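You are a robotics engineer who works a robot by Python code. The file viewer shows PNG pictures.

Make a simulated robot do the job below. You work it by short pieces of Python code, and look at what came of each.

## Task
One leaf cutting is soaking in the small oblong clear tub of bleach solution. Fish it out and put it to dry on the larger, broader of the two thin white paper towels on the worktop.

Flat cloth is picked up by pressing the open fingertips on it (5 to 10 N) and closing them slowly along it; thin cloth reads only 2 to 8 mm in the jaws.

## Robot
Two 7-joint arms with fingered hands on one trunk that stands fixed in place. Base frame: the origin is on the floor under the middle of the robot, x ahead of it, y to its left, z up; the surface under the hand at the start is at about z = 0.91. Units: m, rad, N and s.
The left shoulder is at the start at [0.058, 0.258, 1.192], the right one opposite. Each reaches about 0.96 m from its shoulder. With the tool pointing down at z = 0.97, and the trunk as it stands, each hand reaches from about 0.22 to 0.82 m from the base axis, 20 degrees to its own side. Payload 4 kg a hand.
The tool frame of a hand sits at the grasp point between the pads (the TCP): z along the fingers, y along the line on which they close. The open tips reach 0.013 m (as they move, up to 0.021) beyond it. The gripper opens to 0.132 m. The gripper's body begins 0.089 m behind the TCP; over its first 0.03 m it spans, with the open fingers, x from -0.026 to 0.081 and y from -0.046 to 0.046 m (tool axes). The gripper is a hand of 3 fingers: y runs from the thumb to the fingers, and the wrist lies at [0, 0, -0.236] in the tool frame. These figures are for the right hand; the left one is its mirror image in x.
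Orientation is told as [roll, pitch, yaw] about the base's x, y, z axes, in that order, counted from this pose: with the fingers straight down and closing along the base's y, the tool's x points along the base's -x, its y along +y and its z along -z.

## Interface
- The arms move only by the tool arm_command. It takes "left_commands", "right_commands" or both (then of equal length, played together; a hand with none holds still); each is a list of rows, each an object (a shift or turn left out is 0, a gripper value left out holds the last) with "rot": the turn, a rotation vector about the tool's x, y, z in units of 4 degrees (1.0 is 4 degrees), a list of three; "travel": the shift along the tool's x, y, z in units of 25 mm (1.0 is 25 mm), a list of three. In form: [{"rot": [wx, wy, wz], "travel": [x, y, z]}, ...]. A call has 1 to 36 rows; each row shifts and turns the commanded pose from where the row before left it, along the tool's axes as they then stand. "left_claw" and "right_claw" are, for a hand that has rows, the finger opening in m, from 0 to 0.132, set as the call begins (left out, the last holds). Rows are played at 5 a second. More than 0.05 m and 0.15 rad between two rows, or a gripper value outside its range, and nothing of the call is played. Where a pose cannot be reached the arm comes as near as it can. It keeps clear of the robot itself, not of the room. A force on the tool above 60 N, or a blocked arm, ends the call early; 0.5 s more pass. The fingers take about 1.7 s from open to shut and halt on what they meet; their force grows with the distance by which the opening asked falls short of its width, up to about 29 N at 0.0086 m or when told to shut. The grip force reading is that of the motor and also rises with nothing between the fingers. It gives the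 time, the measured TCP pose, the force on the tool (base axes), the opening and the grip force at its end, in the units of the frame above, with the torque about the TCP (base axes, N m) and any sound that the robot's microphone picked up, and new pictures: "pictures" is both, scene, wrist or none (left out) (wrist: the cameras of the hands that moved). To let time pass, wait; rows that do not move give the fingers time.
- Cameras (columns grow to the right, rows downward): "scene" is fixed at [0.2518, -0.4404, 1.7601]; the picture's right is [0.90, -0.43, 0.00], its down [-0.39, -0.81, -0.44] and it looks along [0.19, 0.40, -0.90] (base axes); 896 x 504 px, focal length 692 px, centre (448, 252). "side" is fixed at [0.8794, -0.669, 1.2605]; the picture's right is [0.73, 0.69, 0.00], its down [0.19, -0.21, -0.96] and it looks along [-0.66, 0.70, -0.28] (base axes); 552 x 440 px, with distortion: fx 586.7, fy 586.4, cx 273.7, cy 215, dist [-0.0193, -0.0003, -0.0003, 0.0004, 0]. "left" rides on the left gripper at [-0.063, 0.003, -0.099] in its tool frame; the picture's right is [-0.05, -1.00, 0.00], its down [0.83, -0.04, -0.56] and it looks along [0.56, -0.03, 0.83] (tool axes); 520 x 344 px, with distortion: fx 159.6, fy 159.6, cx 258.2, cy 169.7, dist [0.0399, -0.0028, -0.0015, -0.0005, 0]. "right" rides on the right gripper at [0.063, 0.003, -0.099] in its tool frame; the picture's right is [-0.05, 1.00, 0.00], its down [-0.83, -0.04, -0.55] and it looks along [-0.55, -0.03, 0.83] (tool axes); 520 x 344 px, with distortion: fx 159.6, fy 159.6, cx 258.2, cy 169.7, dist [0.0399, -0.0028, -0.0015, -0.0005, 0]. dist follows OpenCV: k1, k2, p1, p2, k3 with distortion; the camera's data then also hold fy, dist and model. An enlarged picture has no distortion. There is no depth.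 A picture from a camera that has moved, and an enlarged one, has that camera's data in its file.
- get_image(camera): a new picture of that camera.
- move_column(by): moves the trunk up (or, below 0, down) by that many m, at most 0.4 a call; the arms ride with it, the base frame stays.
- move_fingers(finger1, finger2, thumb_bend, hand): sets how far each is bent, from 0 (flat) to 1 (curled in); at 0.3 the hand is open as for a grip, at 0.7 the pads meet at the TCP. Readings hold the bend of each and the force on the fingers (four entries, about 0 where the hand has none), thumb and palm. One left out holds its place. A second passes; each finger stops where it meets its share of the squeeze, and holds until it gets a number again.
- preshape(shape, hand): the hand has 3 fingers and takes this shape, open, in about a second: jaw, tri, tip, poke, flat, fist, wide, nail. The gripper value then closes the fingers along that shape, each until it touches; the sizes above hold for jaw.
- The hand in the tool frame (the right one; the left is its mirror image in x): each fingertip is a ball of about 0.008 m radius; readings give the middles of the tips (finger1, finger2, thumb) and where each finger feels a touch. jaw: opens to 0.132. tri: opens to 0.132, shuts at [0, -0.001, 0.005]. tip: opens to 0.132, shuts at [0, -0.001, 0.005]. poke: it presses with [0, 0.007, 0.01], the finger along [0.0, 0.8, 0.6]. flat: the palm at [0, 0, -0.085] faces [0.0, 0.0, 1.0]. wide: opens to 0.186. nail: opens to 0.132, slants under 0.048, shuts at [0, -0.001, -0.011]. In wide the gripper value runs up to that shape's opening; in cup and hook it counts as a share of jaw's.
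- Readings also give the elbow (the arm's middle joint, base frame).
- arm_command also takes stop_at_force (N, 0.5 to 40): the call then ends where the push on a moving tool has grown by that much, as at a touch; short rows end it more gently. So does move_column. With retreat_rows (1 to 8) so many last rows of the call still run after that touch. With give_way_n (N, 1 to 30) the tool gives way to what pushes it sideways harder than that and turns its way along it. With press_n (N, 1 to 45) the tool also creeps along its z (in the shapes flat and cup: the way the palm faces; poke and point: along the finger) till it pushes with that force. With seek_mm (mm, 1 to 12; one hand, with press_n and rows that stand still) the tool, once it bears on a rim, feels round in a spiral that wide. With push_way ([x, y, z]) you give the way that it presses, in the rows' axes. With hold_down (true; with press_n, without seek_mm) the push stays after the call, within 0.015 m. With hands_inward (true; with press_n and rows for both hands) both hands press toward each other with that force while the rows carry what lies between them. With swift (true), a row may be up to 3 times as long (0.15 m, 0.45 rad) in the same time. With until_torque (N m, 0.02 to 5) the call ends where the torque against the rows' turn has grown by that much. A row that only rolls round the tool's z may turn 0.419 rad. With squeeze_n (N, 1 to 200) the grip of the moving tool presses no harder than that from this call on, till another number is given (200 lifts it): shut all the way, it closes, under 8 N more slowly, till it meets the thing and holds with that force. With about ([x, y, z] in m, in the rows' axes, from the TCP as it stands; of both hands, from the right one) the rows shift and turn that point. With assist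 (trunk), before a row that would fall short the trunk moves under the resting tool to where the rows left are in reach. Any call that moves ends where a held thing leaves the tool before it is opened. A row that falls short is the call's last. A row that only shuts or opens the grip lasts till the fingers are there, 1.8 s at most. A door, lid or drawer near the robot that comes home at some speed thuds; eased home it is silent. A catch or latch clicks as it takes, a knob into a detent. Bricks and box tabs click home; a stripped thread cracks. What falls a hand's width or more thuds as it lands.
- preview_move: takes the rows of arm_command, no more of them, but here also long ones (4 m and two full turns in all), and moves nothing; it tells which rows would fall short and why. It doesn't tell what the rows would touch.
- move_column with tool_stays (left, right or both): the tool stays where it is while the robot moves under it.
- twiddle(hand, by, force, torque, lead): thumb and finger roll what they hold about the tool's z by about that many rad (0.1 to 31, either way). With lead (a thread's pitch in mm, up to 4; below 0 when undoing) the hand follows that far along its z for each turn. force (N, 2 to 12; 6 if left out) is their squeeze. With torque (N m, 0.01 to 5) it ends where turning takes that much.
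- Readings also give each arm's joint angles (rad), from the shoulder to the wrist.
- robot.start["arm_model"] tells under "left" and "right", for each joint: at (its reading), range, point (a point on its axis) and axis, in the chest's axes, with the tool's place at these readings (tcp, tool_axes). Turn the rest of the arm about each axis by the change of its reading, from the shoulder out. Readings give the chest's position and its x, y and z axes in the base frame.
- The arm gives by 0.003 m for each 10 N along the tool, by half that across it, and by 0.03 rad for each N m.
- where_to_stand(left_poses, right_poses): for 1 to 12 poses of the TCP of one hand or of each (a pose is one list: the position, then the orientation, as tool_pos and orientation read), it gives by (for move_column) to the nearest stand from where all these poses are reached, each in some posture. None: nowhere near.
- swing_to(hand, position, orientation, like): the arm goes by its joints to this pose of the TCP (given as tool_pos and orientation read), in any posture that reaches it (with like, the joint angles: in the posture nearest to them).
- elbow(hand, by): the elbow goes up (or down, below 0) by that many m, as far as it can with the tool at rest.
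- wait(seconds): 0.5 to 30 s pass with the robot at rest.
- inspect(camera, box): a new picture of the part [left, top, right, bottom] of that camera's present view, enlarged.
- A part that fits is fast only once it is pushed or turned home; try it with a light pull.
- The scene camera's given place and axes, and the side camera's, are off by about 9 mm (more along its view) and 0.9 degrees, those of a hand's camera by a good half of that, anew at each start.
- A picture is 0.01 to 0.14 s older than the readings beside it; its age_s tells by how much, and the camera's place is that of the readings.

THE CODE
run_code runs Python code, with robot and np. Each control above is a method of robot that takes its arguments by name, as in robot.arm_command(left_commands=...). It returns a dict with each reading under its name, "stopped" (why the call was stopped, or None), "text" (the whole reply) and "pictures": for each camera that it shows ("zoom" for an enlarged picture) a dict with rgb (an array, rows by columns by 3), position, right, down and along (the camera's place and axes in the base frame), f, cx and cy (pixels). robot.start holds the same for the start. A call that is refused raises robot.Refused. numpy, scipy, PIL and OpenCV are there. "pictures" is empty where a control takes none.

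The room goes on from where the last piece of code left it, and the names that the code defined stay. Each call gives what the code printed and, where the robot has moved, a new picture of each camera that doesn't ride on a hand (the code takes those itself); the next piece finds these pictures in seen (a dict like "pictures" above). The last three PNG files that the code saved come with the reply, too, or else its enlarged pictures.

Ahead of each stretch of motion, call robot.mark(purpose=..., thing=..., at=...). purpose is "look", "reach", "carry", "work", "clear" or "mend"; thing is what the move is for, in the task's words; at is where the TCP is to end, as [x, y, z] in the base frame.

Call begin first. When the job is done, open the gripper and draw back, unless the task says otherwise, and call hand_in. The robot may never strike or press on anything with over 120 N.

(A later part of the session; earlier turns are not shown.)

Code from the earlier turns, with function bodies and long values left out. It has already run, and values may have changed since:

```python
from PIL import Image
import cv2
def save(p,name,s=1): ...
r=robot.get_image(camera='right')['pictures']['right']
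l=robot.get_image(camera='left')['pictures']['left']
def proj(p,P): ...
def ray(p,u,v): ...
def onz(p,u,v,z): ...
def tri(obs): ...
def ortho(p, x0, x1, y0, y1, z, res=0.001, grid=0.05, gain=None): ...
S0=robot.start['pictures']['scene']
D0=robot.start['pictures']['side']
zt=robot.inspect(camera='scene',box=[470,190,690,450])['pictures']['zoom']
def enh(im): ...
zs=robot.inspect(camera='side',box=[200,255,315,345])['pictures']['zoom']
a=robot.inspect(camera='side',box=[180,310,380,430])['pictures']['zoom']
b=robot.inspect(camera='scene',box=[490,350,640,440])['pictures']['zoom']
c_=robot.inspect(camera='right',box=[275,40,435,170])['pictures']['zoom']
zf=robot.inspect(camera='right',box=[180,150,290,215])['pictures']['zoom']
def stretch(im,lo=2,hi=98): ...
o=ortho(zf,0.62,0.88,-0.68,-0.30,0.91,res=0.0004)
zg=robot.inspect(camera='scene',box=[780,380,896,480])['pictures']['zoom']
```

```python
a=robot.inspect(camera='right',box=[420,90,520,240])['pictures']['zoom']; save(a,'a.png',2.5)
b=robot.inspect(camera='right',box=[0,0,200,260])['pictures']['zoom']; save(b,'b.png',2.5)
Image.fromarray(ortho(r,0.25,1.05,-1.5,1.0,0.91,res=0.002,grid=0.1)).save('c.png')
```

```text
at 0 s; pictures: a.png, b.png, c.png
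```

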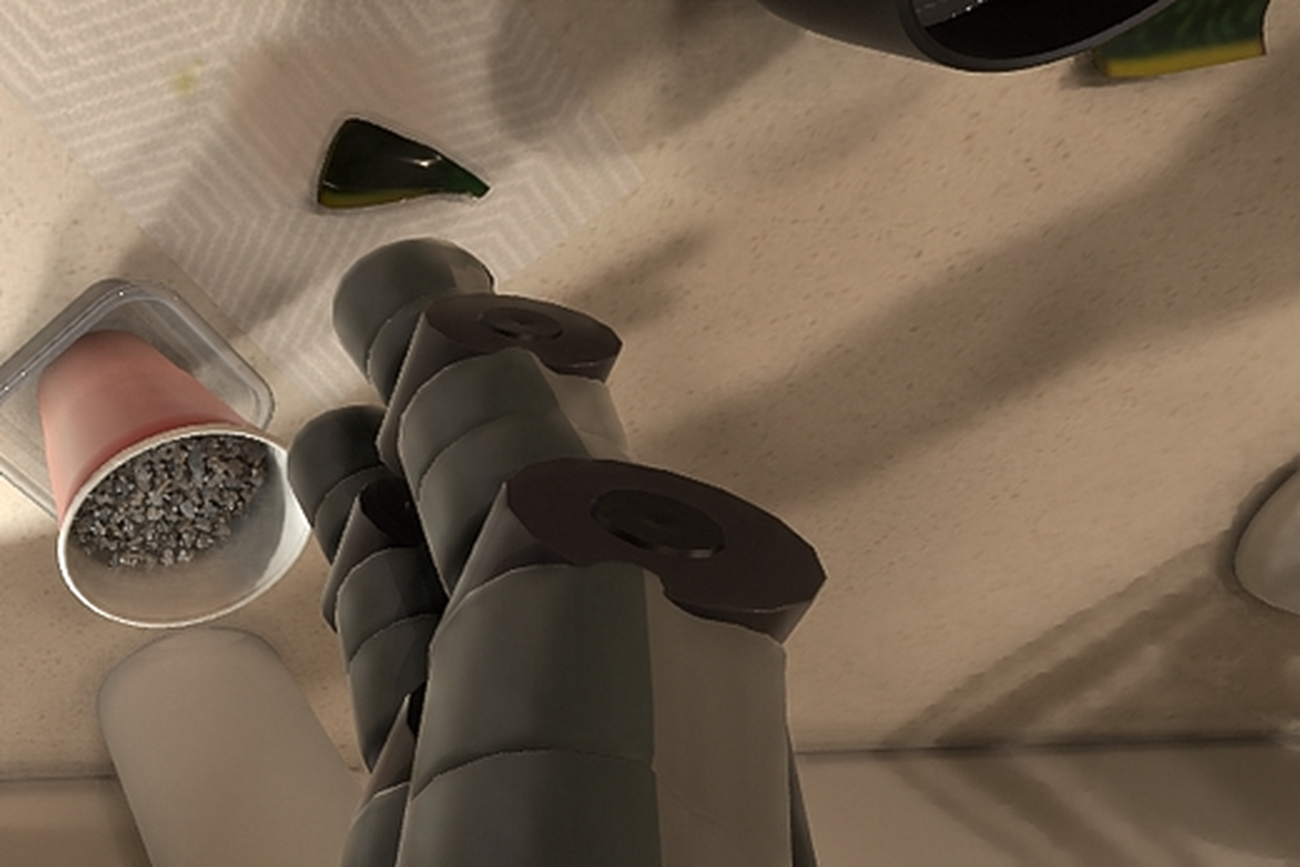

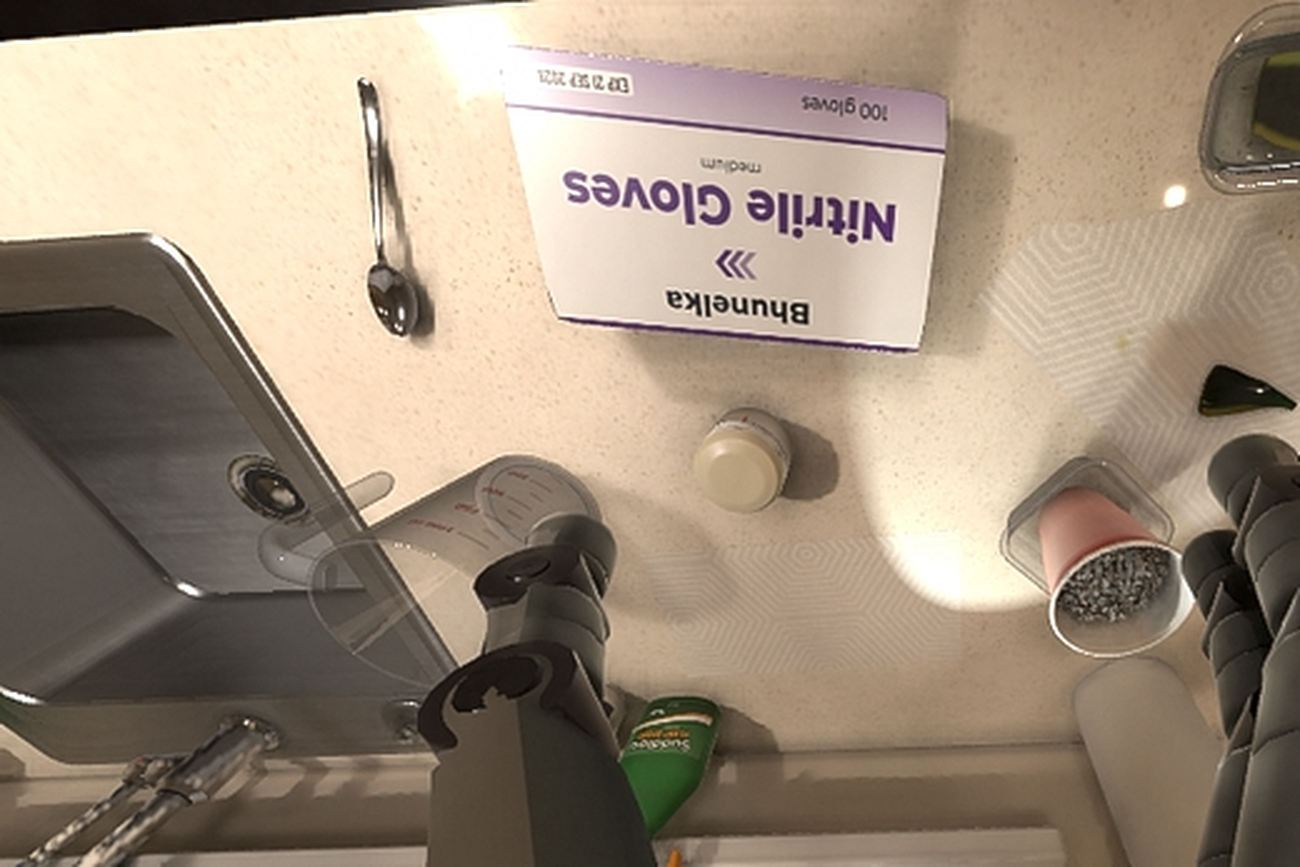

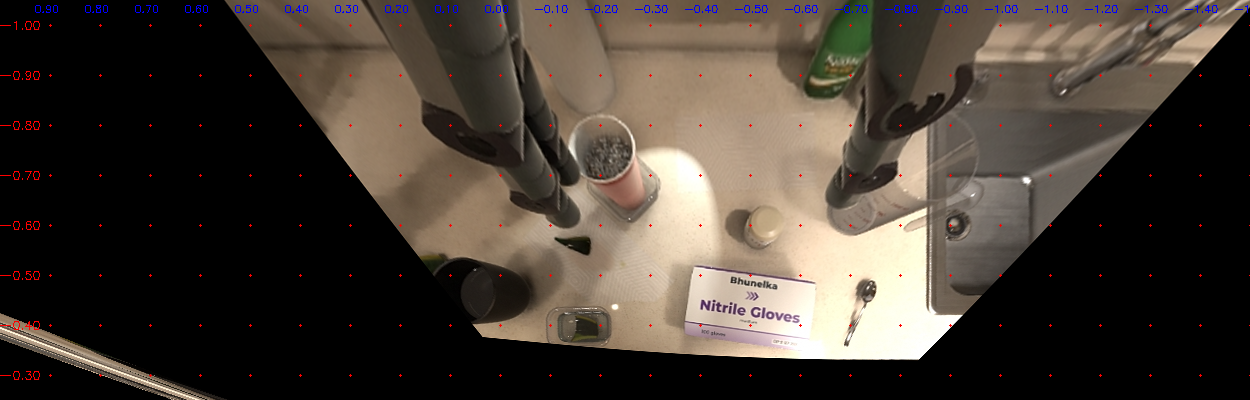

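```python
Z={'scene':[],'right':[],'left':[],'side':[]}
for box in ([300,130,560,276],[380,260,640,406],[420,360,680,504],[520,100,780,246],[520,230,780,376]):
    Z['scene'].append(robot.inspect(camera='scene',box=box)['pictures']['zoom'])
for box in ([270,20,390,110],[330,60,450,150],[250,90,370,180],[400,90,520,190]):
    Z['right'].append(robot.inspect(camera='right',box=box)['pictures']['zoom'])
for box in ([280,0,410,90],[340,60,470,150],[280,80,400,170],[170,0,300,90],[130,80,260,170]):
    Z['left'].append(robot.inspect(camera='left',box=box)['pictures']['zoom'])
for box in ([170,310,350,440],[440,260,552,400],[270,260,400,360]):
    Z['side'].append(robot.inspect(camera='side',box=box)['pictures']['zoom'])
RES=0.0005; X0,X1,Y0,Y1=0.32,0.80,-0.42,0.25
def orth_mask(p,z=0.91):
    xs=np.arange(X1,X0,-RES); ys=np.arange(Y1,Y0,-RES)
    X,Y=np.meshgrid(xs,ys,indexing='ij')
    uv=proj(p,np.stack([X,Y,np.full_like(X,z)],-1)).astype(np.float32)
    g=cv2.cvtColor(p['rgb'].astype(np.uint8),cv2.COLOR_RGB2GRAY).astype(np.float32)
    im=cv2.remap(g,uv[...,0],uv[...,1],cv2.INTER_CUBIC,borderMode=cv2.BORDER_REPLICATE)
    H,W=g.shape
    m=(uv[...,0]>2)&(uv[...,0]<W-3)&(uv[...,1]>2)&(uv[...,1]<H-3)
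    lg=np.log(np.maximum(im,1)+5)
    hp=cv2.GaussianBlur(lg,(0,0),1.2)-cv2.GaussianBlur(lg,(0,0),5)
    return np.clip(hp,-0.06,0.06),m,im
O={k:[orth_mask(p) for p in v] for k,v in Z.items()}
def mosaic(k):
    hp=np.zeros_like(O[k][0][0]); M=np.zeros(hp.shape,bool)
    for h,m,_ in O[k]:
        n=m&~M; hp[n]=h[n]; M|=m
    return hp,M
MO={k:mosaic(k) for k in O}
matches={}
T=40;SR=50
for k in ('right','left','side'):
    A,MA=MO['scene'];B,MB=MO[k]; out=[]
    for i in range(T+SR,A.shape[0]-T-SR,30):
        for j in range(T+SR,A.shape[1]-T-SR,30):
            if not MA[i-T:i+T,j-T:j+T].all() or not MB[i-T:i+T,j-T:j+T].all(): continue
            t=A[i-T:i+T,j-T:j+T]
            if (np.abs(t)>0.058).mean()>0.02: continue
            c=cv2.matchTemplate(B[i-T-SR:i+T+SR,j-T-SR:j+T+SR],t,cv2.TM_CCOEFF_NORMED)
            _,mx,_,(u,v)=cv2.minMaxLoc(c)
            c2=c.copy(); cv2.circle(c2,(u,v),6,-1,-1)
            if mx>0.5 and mx-c2.max()>0.15: out.append((X1-i*RES,Y1-j*RES,-(v-SR)*RES,-(u-SR)*RES,mx))
    matches[k]=np.array(out); print(k,len(out))
    if len(out): print(np.round(matches[k][::max(1,len(out)//15)],4))
Image.fromarray(np.uint8((MO['scene'][0]+0.06)/0.12*255)).save('a.png')
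```

```text
right 211
[[ 7.100e-01  5.500e-02  1.000e-03  1.450e-02  7.921e-01]
 [ 6.650e-01  4.000e-02  5.000e-04  1.450e-02  8.412e-01]
 [ 6.350e-01 -5.000e-03  5.000e-04  1.350e-02  8.640e-01]
 [ 6.050e-01 -3.500e-02  5.000e-04  1.350e-02  8.881e-01]
 [ 5.900e-01 -2.450e-01  5.000e-04  1.200e-02  8.535e-01]
 [ 5.600e-01 -5.000e-02  5.000e-04  1.300e-02  9.025e-01]
 [ 5.450e-01 -9.500e-02  5.000e-04  1.300e-02  9.043e-01]
 [ 5.300e-01 -1.400e-01  0.000e+00  1.300e-02  9.201e-01]
 [ 5.150e-01 -1.250e-01  0.000e+00  1.250e-02  8.855e-01]
 [ 5.150e-01 -3.350e-01  5.000e-04  1.150e-02  9.737e-01]
 [ 5.000e-01 -2.750e-01  5.000e-04  1.150e-02  9.869e-01]
 [ 4.850e-01 -2.150e-01  0.000e+00  1.200e-02  9.607e-01]
 [ 4.700e-01 -2.150e-01  0.000e+00  1.200e-02  9.601e-01]
 [ 4.550e-01 -3.350e-01  5.000e-04  1.150e-02  9.493e-01]
 [ 4.250e-01 -3.350e-01  5.000e-04  1.100e-02  9.330e-01]
 [ 3.950e-01 -3.500e-01  5.000e-04  1.100e-02  9.514e-01]]
left 117
[[ 0.59    0.01   -0.0105  0.0135  0.837 ]
 [ 0.59   -0.095  -0.0105  0.012   0.954 ]
 [ 0.575  -0.095  -0.0105  0.012   0.9677]
 [ 0.545  -0.08   -0.0105  0.012   0.8503]
 [ 0.53   -0.125  -0.0105  0.0115  0.9383]
 [ 0.53   -0.29   -0.009   0.0115  0.9815]
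 [ 0.515  -0.185  -0.01    0.011   0.9481]
 [ 0.515  -0.29   -0.009   0.0115  0.987 ]
 [ 0.5    -0.185  -0.01    0.011   0.9778]
 [ 0.5    -0.305  -0.009   0.0115  0.9779]
 [ 0.485  -0.2    -0.01    0.011   0.977 ]
 [ 0.485  -0.335  -0.0085  0.0115  0.9491]
 [ 0.47   -0.23   -0.0095  0.011   0.9641]
 [ 0.455   0.1    -0.013   0.0145  0.8523]
 [ 0.455  -0.335  -0.0085  0.0115  0.9012]
 [ 0.44   -0.32   -0.0085  0.0115  0.8921]
 [ 0.395   0.055  -0.0135  0.0135  0.9058]]
side 91
[[ 0.695  -0.065  -0.0145  0.025   0.7681]
 [ 0.665  -0.095  -0.0155  0.025   0.8192]
 [ 0.56   -0.305  -0.0165  0.018   0.7106]
 [ 0.53   -0.245  -0.019   0.0215  0.8962]
 [ 0.515  -0.215  -0.0205  0.023   0.8075]
 [ 0.515  -0.305  -0.0185  0.0195  0.8279]
 [ 0.5    -0.215  -0.021   0.0235  0.8363]
 [ 0.5    -0.305  -0.0195  0.019   0.8511]
 [ 0.485  -0.2    -0.0215  0.0245  0.8339]
 [ 0.485  -0.29   -0.02    0.0205  0.8611]
 [ 0.47   -0.185  -0.0225  0.025   0.8177]
 [ 0.47   -0.29   -0.0205  0.021   0.8662]
 [ 0.455  -0.29   -0.0215  0.021   0.792 ]
 [ 0.44   -0.305  -0.0215  0.02    0.796 ]
 [ 0.41   -0.26   -0.0235  0.022   0.7042]
 [ 0.38   -0.275  -0.0245  0.022   0.7584]]
at 0 s; pictures: a.png
```

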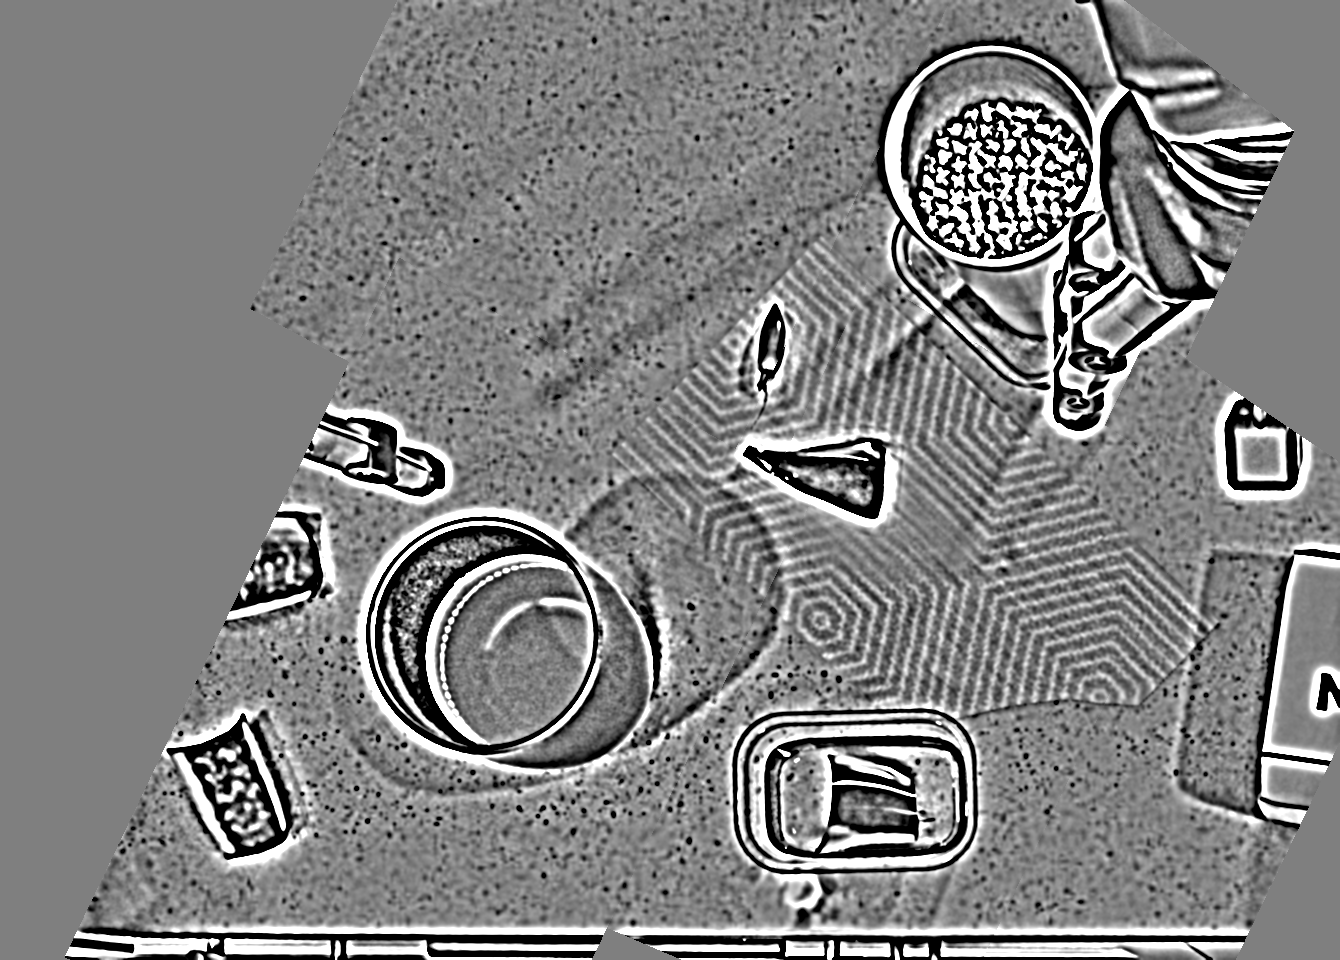

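```python
from scipy.spatial.transform import Rotation as Rot
from scipy.optimize import least_squares
BASE={'scene':S0,'right':r,'left':l,'side':D0}
names=['scene','right','left','side']
def camR(p):
    R=np.stack([p['right'],p['down'],p['along']],1); U,_,Vt=np.linalg.svd(R); return U@Vt
def corr(p,c):
    # c: rotation (camera axes), shift (camera axes)
    R=camR(p); q=dict(p); Rn=R@Rot.from_rotvec(c[:3]).as_matrix()
    q['position']=p['position']+R@c[3:6]; q['right'],q['down'],q['along']=Rn.T; return q
def remap_pts(p,c,P,z):
    R=camR(p); d=(P-p['position'])@R
    q=corr(p,c); dn=d@camR(q).T
    t=(z-q['position'][2])/dn[:,2]; return q['position']+dn*t[:,None]
def res(x):
    z=x[24]; out=[]
    for i,k in enumerate(names[1:],1):
        m=matches[k]; Pa=np.c_[m[:,0],m[:,1],np.full(len(m),0.91)]; Pb=Pa+np.c_[m[:,2],m[:,3],np.zeros(len(m))]
        e=(remap_pts(S0,x[:6],Pa,z)-remap_pts(BASE[k],x[6*i:6*i+6],Pb,z))[:,:2]
        out.append(e.ravel()/0.0005)
    for i,k in enumerate(names):
        s=1 if k in('scene','side') else 0.55
        out.append(x[6*i:6*i+3]/(s*np.radians(0.55))); out.append(x[6*i+3:6*i+6]/(s*np.array([.005,.005,.008])))
    out.append([(z-0.91)/0.004])
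    return np.concatenate(out)
x0=np.zeros(25);x0[24]=0.91
sol=least_squares(res,x0,loss='soft_l1',f_scale=2,x_scale=0.005)
C={k:sol.x[6*i:6*i+6] for i,k in enumerate(names)}; ZT=sol.x[24]
for k in names: print(k,np.round(np.degrees(C[k][:3]),2),np.round(C[k][3:]*1000,1))
print(ZT,np.median(np.abs(sol.fun)), np.round(np.sqrt(np.diag(np.linalg.inv(sol.jac.T@sol.jac)))*1000,1))
Image.fromarray(ortho(corr(zf,C['right']),0.62,0.88,-0.68,-0.30,ZT,res=0.0004)).save('a.png')
Image.fromarray(ortho(corr(zt,C['scene']),0.40,0.72,-0.40,0.0,ZT,res=0.0004)).save('b.png')
cf=[onz(corr(zf,C['right']),u/2.5,v/2.5,ZT) for u,v in [(93,262),(1194,177),(1199,621),(260,688)]]
print(np.round(cf,4),[round(np.linalg.norm(cf[i]-cf[(i+1)%4]),4) for i in range(4)])
cn=[remap_pts(S0,C['scene'],np.array([[0.72-v*0.0004,0-u*0.0004,0.91]]),ZT)[0] for u,v in [(143,372),(395,98),(893,578),(799,682)]]
print(np.round(cn,4),[round(np.linalg.norm(cn[i]-cn[(i+1)%4]),4) for i in range(3)])
```

```text
scene [ 0.22 -0.75 -0.03] [ 1.8 -2.8  2.5]
right [ 0.22  0.09 -0.13] [-0.8 -3.7 -2.8]
left [-0.12  0.33  0.4 ] [ 1.1 -3.4 -0.5]
side [-0.9  -0.08 -0.26] [ 2.  -3.2  6.2]
0.9134757987455604 0.2617750869885471 [2.  2.  3.  2.6 2.5 4.4 1.6 2.  2.8 2.1 2.3 2.4 2.1 1.9 2.7 2.4 2.4 2.3
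 1.1 3.3 1.1 2.7 2.4 4.1 2.7]
[[ 0.6684 -0.6281  0.9135]
 [ 0.6582 -0.3537  0.9135]
 [ 0.8056 -0.3483  0.9135]
 [ 0.8178 -0.6227  0.9135]] [np.float64(0.2746), np.float64(0.1475), np.float64(0.2747), np.float64(0.1495)]
[[ 0.563  -0.0475  0.9135]
 [ 0.6719 -0.1477  0.9135]
 [ 0.4824 -0.3468  0.9135]
 [ 0.441  -0.3096  0.9135]] [np.float64(0.148), np.float64(0.2748), np.float64(0.0556)]
at 0 s; pictures: a.png, b.png
```

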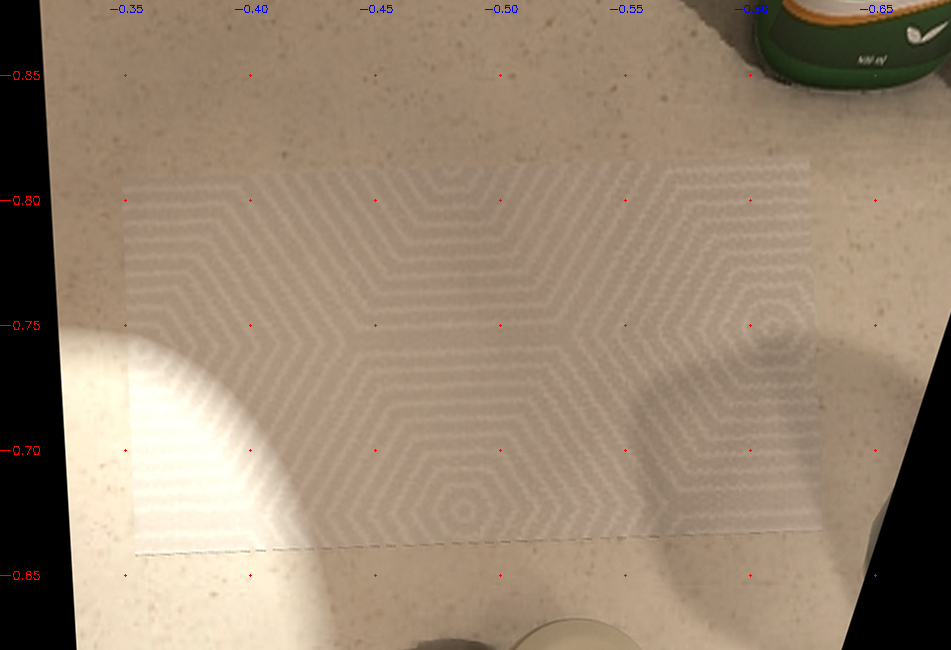

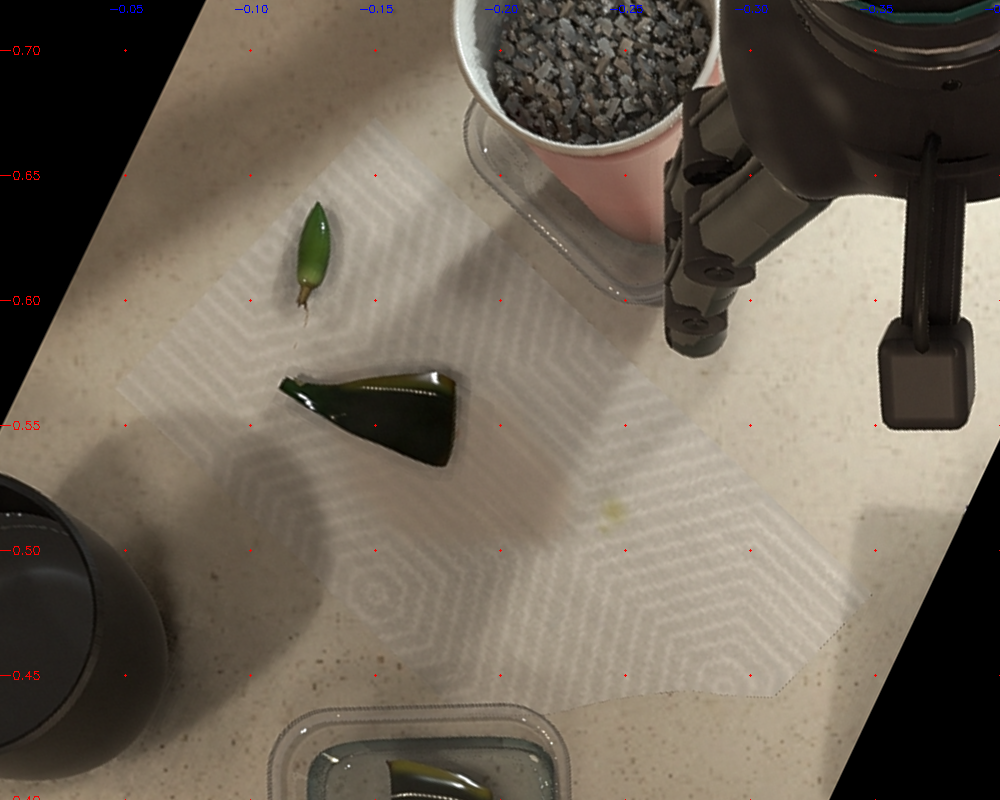

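```python
a=robot.inspect(camera='scene',box=[420,285,520,385])['pictures']['zoom']; save(a,'a.png',2); ZS=corr(a,C['scene'])
b=robot.inspect(camera='right',box=[350,0,440,62])['pictures']['zoom']; save(b,'b.png',2.5); ZR=corr(b,C['right'])
c_=robot.inspect(camera='left',box=[315,135,395,190])['pictures']['zoom']; save(c_,'c.png',2.5); ZL=corr(c_,C['left'])
ZD=corr(zs,C['side'])
```

```text
at 0 s; pictures: a.png, b.png, c.png
```

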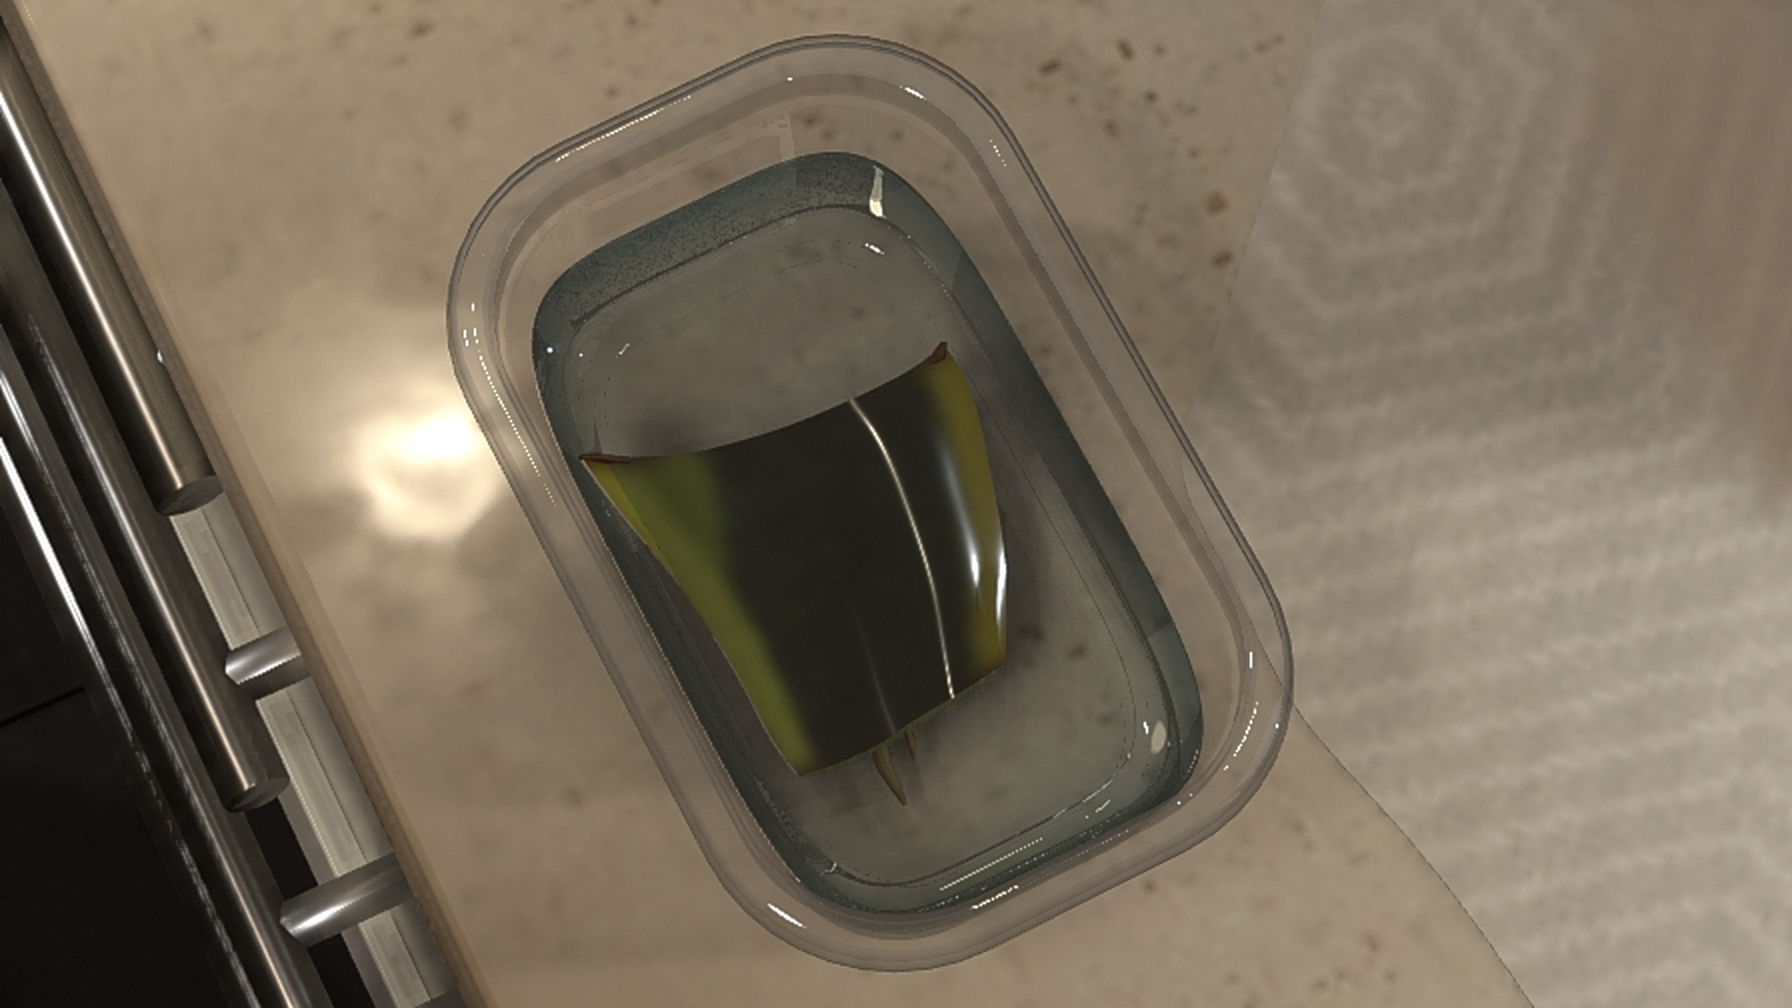

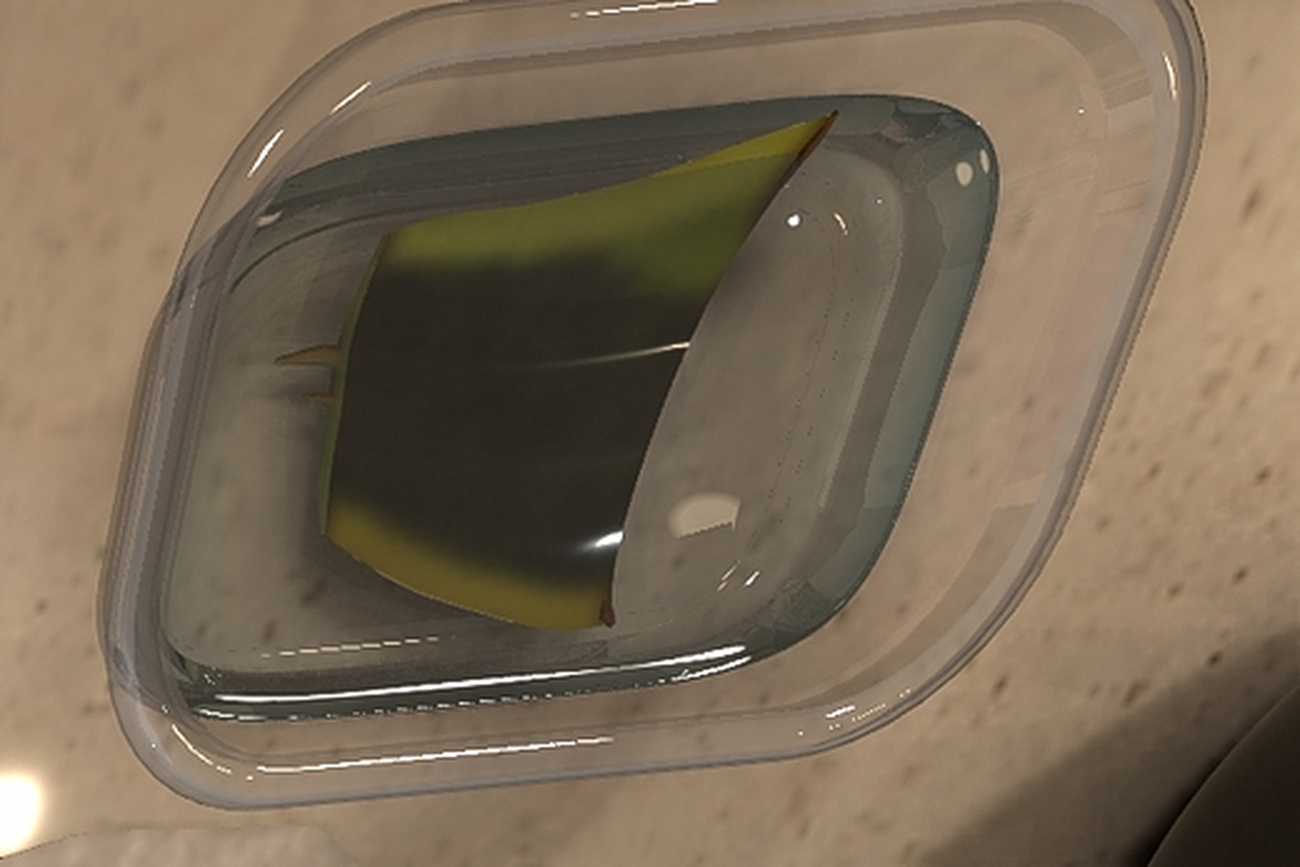

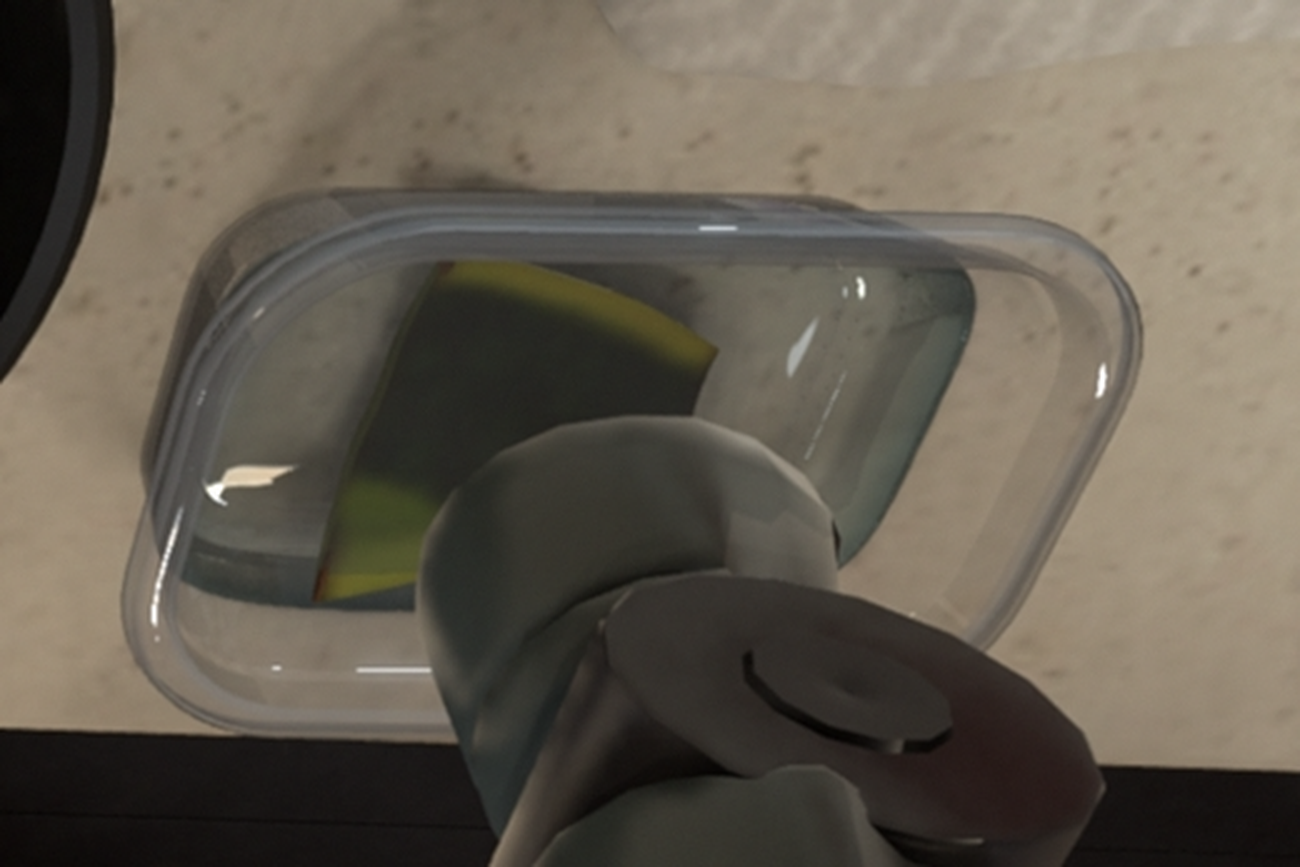

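```python
a=robot.inspect(camera='side',box=[340,20,490,175])['pictures']['zoom']; save(a,'a.png',2); HL=corr(a,C['side'])
b=robot.inspect(camera='side',box=[0,0,240,140])['pictures']['zoom']; save(b,'b.png',2); HR=corr(b,C['side'])
c_=robot.inspect(camera='scene',box=[610,290,830,504])['pictures']['zoom']; save(c_,'c.png',1.5); HS=corr(c_,C['scene'])
print(robot.start['arm_model']['right'])
```

```text
{'at': [-0.01623, 2.278, 0.27541, 1.55631, -0.87511, 1.627, 1.73852], 'range': [[-1.15192, 2.96706], [-0.40143, 2.56563], [-2.56563, 2.56563], [0.03491, 2.51327], [-2.86234, 2.86234], [-2.00713, 2.00713], [-3.00197, 3.00197]], 'point': [[0.0351, -0.183, 0.0007], [0.0351, -0.2565, 0.0008], [0.0359, -0.3339, 0.0671], [0.0682, -0.5088, 0.2279], [0.183, -0.5131, 0.2726], [0.4166, -0.4068, 0.3226], [0.4249, -0.407, 0.2682]], 'axis': [[-0.0002, -1.0, 0.0014], [-0.9999, 0.0002, 0.0122], [0.0078, -0.7592, 0.6508], [-0.2628, 0.6264, 0.7339], [0.9648, 0.1657, 0.2041], [-0.1637, 0.9861, -0.027], [0.1512, -0.002, -0.9885]], 'slides': [False, False, False, False, False, False, False], 'tcp': [0.4523, -0.4073, 0.0889], 'tool_axes': [[-0.9885, 0.0011, -0.1512], [0.0014, 1.0, -0.0018], [0.1512, -0.002, -0.9885]]}
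at 0 s; pictures: a.png, b.png, c.png
```

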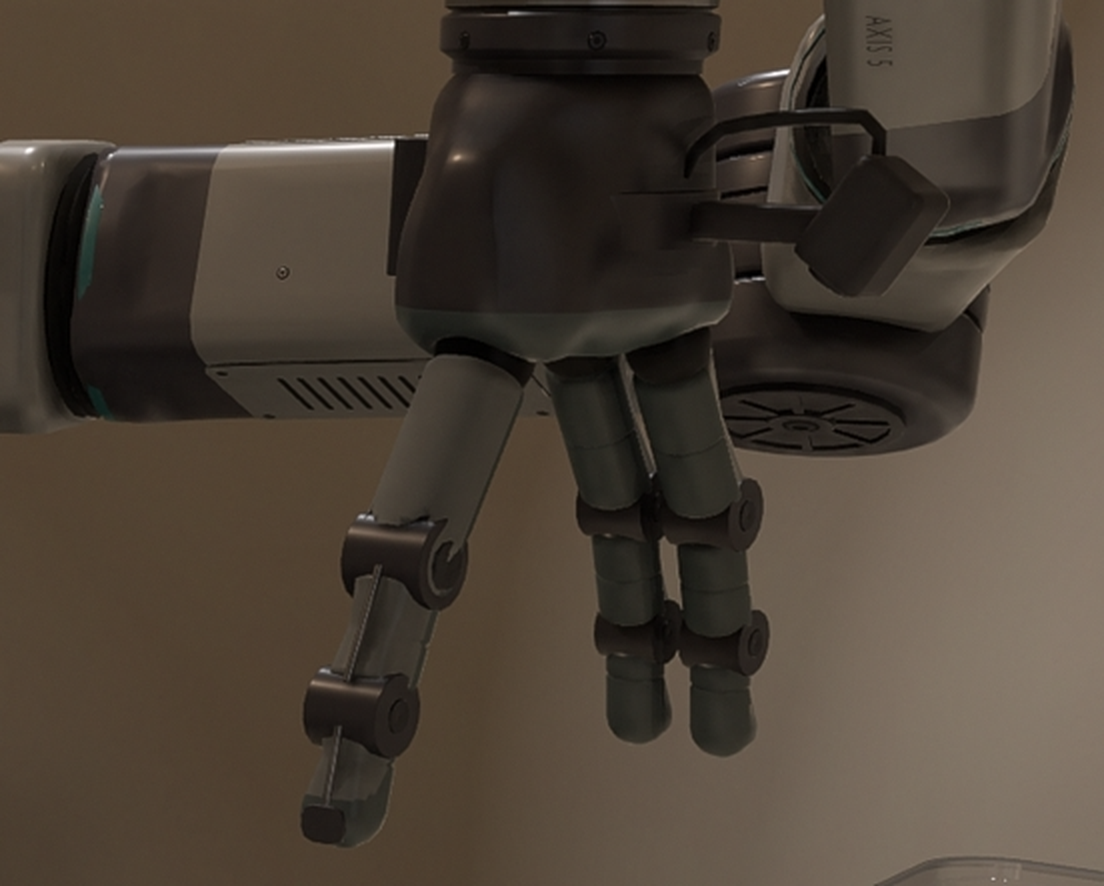

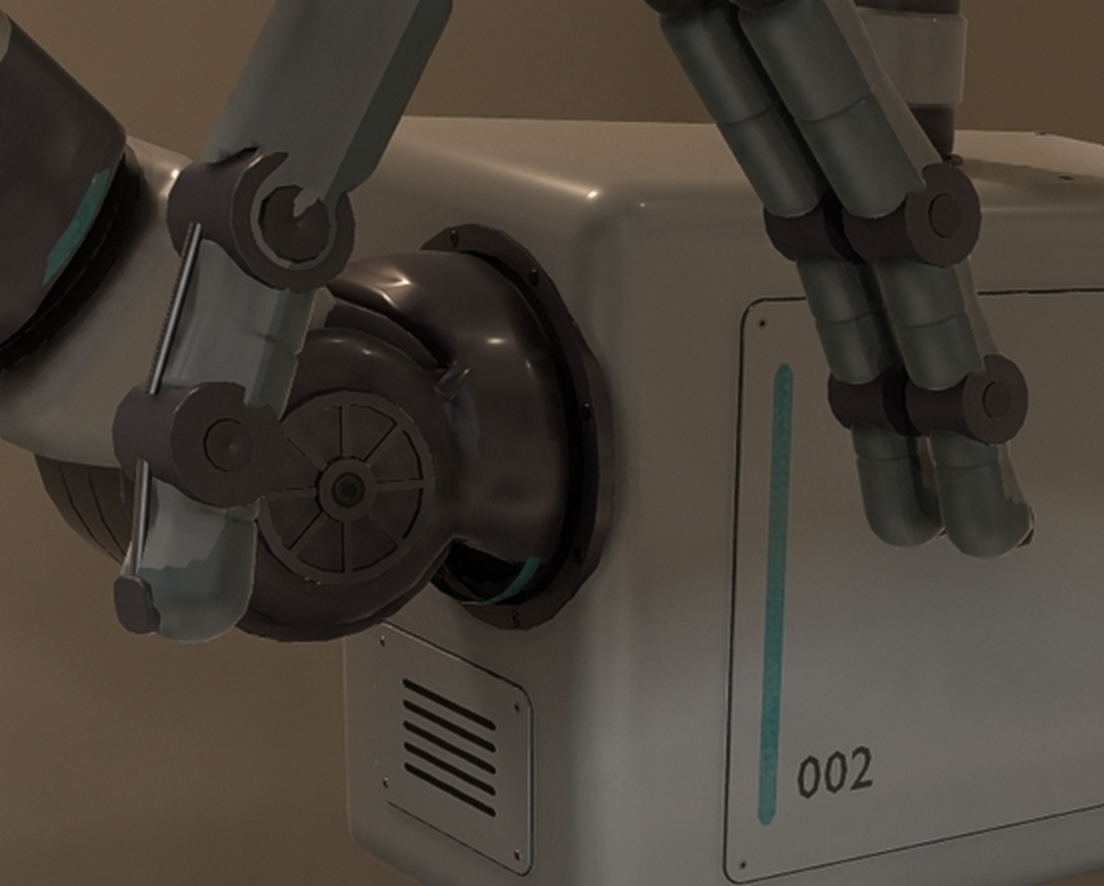

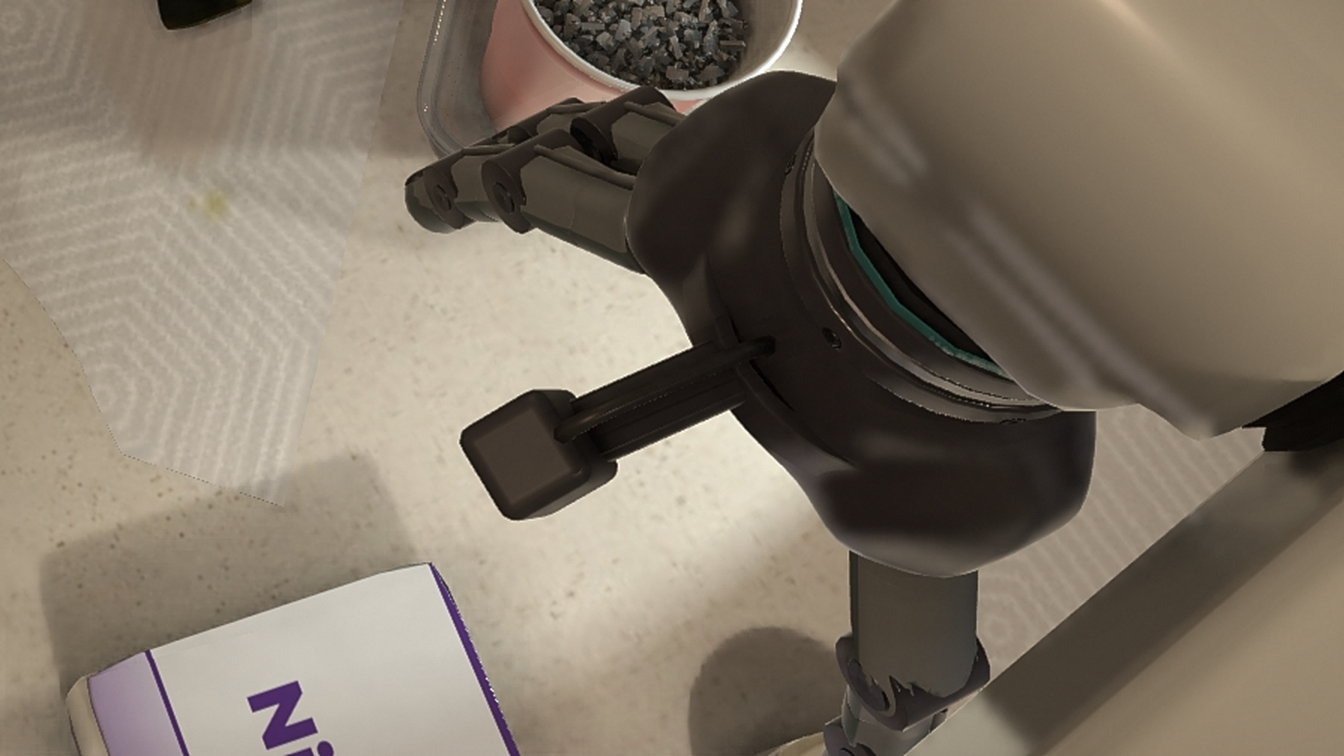

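```python
def ob(p,u,v,s): return (p,(u+0.5)/s-0.5,(v+0.5)/s-0.5)
pts={
'A near,+y':[ob(ZS,581,457,2),ob(ZR,837,112,2.5),ob(ZL,314,600,2.5),ob(ZD,535,345,2)],
'B far,+y':[ob(ZS,946,343,2),ob(ZR,613,626,2.5)],
'C far,-y':[ob(ZS,1003,668,2),ob(ZR,327,534,2.5),ob(ZL,718,351,2.5)],
'D near,-y':[ob(ZS,800,775,2),ob(ZR,386,233,2.5),ob(ZD,323,498,2)],
'root':[ob(ZS,905,805,2),ob(ZR,275,361,2.5)],
'tipL thumb':[ob(HL,345,808,2)],
}
PT={}
for k,o in pts.items():
    if len(o)>1:
        X,e=tri(o); PT[k]=X; print(k,np.round(X,4),e)
# tub rim fit: rounded rectangle
def rr(cx,cy,yaw,a,b,rad,z,n=400):
    t=np.linspace(0,2*np.pi,n,endpoint=False)
    P=[]
    for q,(sx,sy) in enumerate([(1,1),(-1,1),(-1,-1),(1,-1)]):
        an=np.linspace(q*np.pi/2,(q+1)*np.pi/2,30)
        P+=list(np.c_[sx*(a-rad)+rad*np.cos(an),sy*(b-rad)+rad*np.sin(an)])
    P=np.array(P+[P[0]]); s=np.r_[0,np.cumsum(np.linalg.norm(np.diff(P,axis=0),axis=1))]
    ss=np.linspace(0,s[-1],n); P=np.c_[np.interp(ss,s,P[:,0]),np.interp(ss,s,P[:,1])]
    c,s_=np.cos(yaw),np.sin(yaw); P=P@np.array([[c,s_],[-s_,c]])+[cx,cy]
    return np.c_[P,np.full(n,z)]
def dpoly(Q,p):
    a=Q[:-1];b=Q[1:];ab=b-a;t=np.clip(((p-a)*ab).sum(1)/np.maximum((ab*ab).sum(1),1e-12),0,1)
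    return np.min(np.linalg.norm(a+ab*t[:,None]-p,axis=1))
def fitrr(obs,x0):
    def f(x):
        P=rr(*x); out=[]
        for p,s,uv in obs:
            Q=proj(p,P); sc=np.linalg.norm(P.mean(0)-p['position'])/p['f']*1000
            out+=[dpoly(Q,(np.array(w)+0.5)/s-0.5)*sc for w in uv]
        return out
    so=least_squares(f,x0,x_scale=0.005); return so.x,np.sqrt(np.mean(so.fun**2))
rim=[(ZS,2,[(447,320),(480,210),(560,148),(700,75),(835,35),(940,65),(1010,130),(1150,375),(1270,590),(1293,690),(1260,790),(1190,850),(1030,935),(900,971),(790,945),(720,880),(600,655),(480,425)]),
     (ZR,2.5,[(1207,80),(1190,200),(1100,450),(1020,610),(920,715),(800,757),(500,790),(250,809),(150,775),(105,680),(150,370),(210,190),(300,75),(420,8)]),
     (ZL,2.5,[(1142,335),(1110,250),(1020,215),(1090,490),(1020,615),(122,610),(160,695),(260,735)]),
     (ZD,2,[(116,420),(170,345),(400,245),(620,172),(760,192),(920,240),(980,305),(950,358),(420,570),(250,535),(150,475)])]
RIM,e=fitrr(rim,[0.39,-0.17,0,0.038,0.058,0.02,0.95]); print('rim',np.round(RIM,4),e)
wat=[(ZS,2,[(533,340),(560,278),(700,203),(830,152),(910,185),(1000,310),(1100,490),(1185,650),(1203,730),(1175,795),(900,912),(820,890),(700,700),(600,525)]),
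     (ZR,2.5,[(998,180),(970,118),(880,95),(600,122),(320,172),(950,355),(890,530),(820,630),(700,678),(450,706),(220,718)]),
     (ZL,2.5,[(975,305),(935,425),(870,535),(330,610),(200,588)]),
     (ZD,2,[(650,315),(550,340),(350,428),(800,357),(905,410)])]
WAT,e=fitrr(wat,[0.39,-0.17,0,0.03,0.05,0.015,0.93]); print('water',np.round(WAT,4),e)
Image.fromarray(ortho(ZS,0.345,0.445,-0.24,-0.10,0.92,res=0.000125,grid=0.01)).save('a.png')
for nm,p,P in (('side R thumb',HR,np.array(robot.start['right_tool_pos'])+[0,-0.075,-0.004]),('side R f2',HR,np.array(robot.start['right_tool_pos'])+[0.012,0.074,-0.005]),('side R f1',HR,np.array(robot.start['right_tool_pos'])+[-0.012,0.074,-0.005]),('side L thumb',HL,np.array(robot.start['left_tool_pos'])+[0,-0.075,-0.004]),('side L f',HL,np.array(robot.start['left_tool_pos'])+[0.012,0.074,-0.005])):
    print(nm,proj(p,P)*2, p['f']*2/np.linalg.norm(P-p['position'])/1000,'px/mm')
print(proj(HS,np.array(robot.start['right_tool_pos'])+[-0.012,0.074,-0.005])*1.5)
```

```text
A near,+y [ 0.3645 -0.155   0.9325] [array([-0.4, -0.6]), array([-0.2,  0.5]), array([0.2, 0. ]), array([-0.5,  0.3])]
B far,+y [ 0.4136 -0.1593  0.9272] [array([ 0.2, -0.4]), array([-0.2, -0.3])]
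C far,-y [ 0.4014 -0.2001  0.9253] [array([-0.1, -2. ]), array([-1.1, -0.9]), array([ 0.4, -0.2])]
D near,-y [ 0.3722 -0.203   0.9283] [array([ 0.5, -0.4]), array([1.4, 0.1]), array([-1.6,  0.9])]
root [ 0.3831 -0.2101  0.9216] [array([ 0.1, -0.3]), array([-0.2, -0.2])]
rim [ 0.3924 -0.1789  0.0305  0.0385  0.0591  0.0262  0.9475] 0.8064369999683251
water [ 0.3925 -0.1786  0.0319  0.0285  0.0484  0.0171  0.9321] 0.5579396104090769
side R thumb [160.37339641 573.39694752] 6.225213657146516 px/mm
side R f2 [984.28321533 510.16507071] 5.345613761534744 px/mm
side R f1 [900.26352884 500.41533632] 5.157196484162369 px/mm
side L thumb [357.01486217 809.24466833] 4.563757411240761 px/mm
side L f [741.10571771 728.7267218 ] 3.9123326754042225 px/mm
[457.5124703 203.0006766]
at 0 s; pictures: a.png
```

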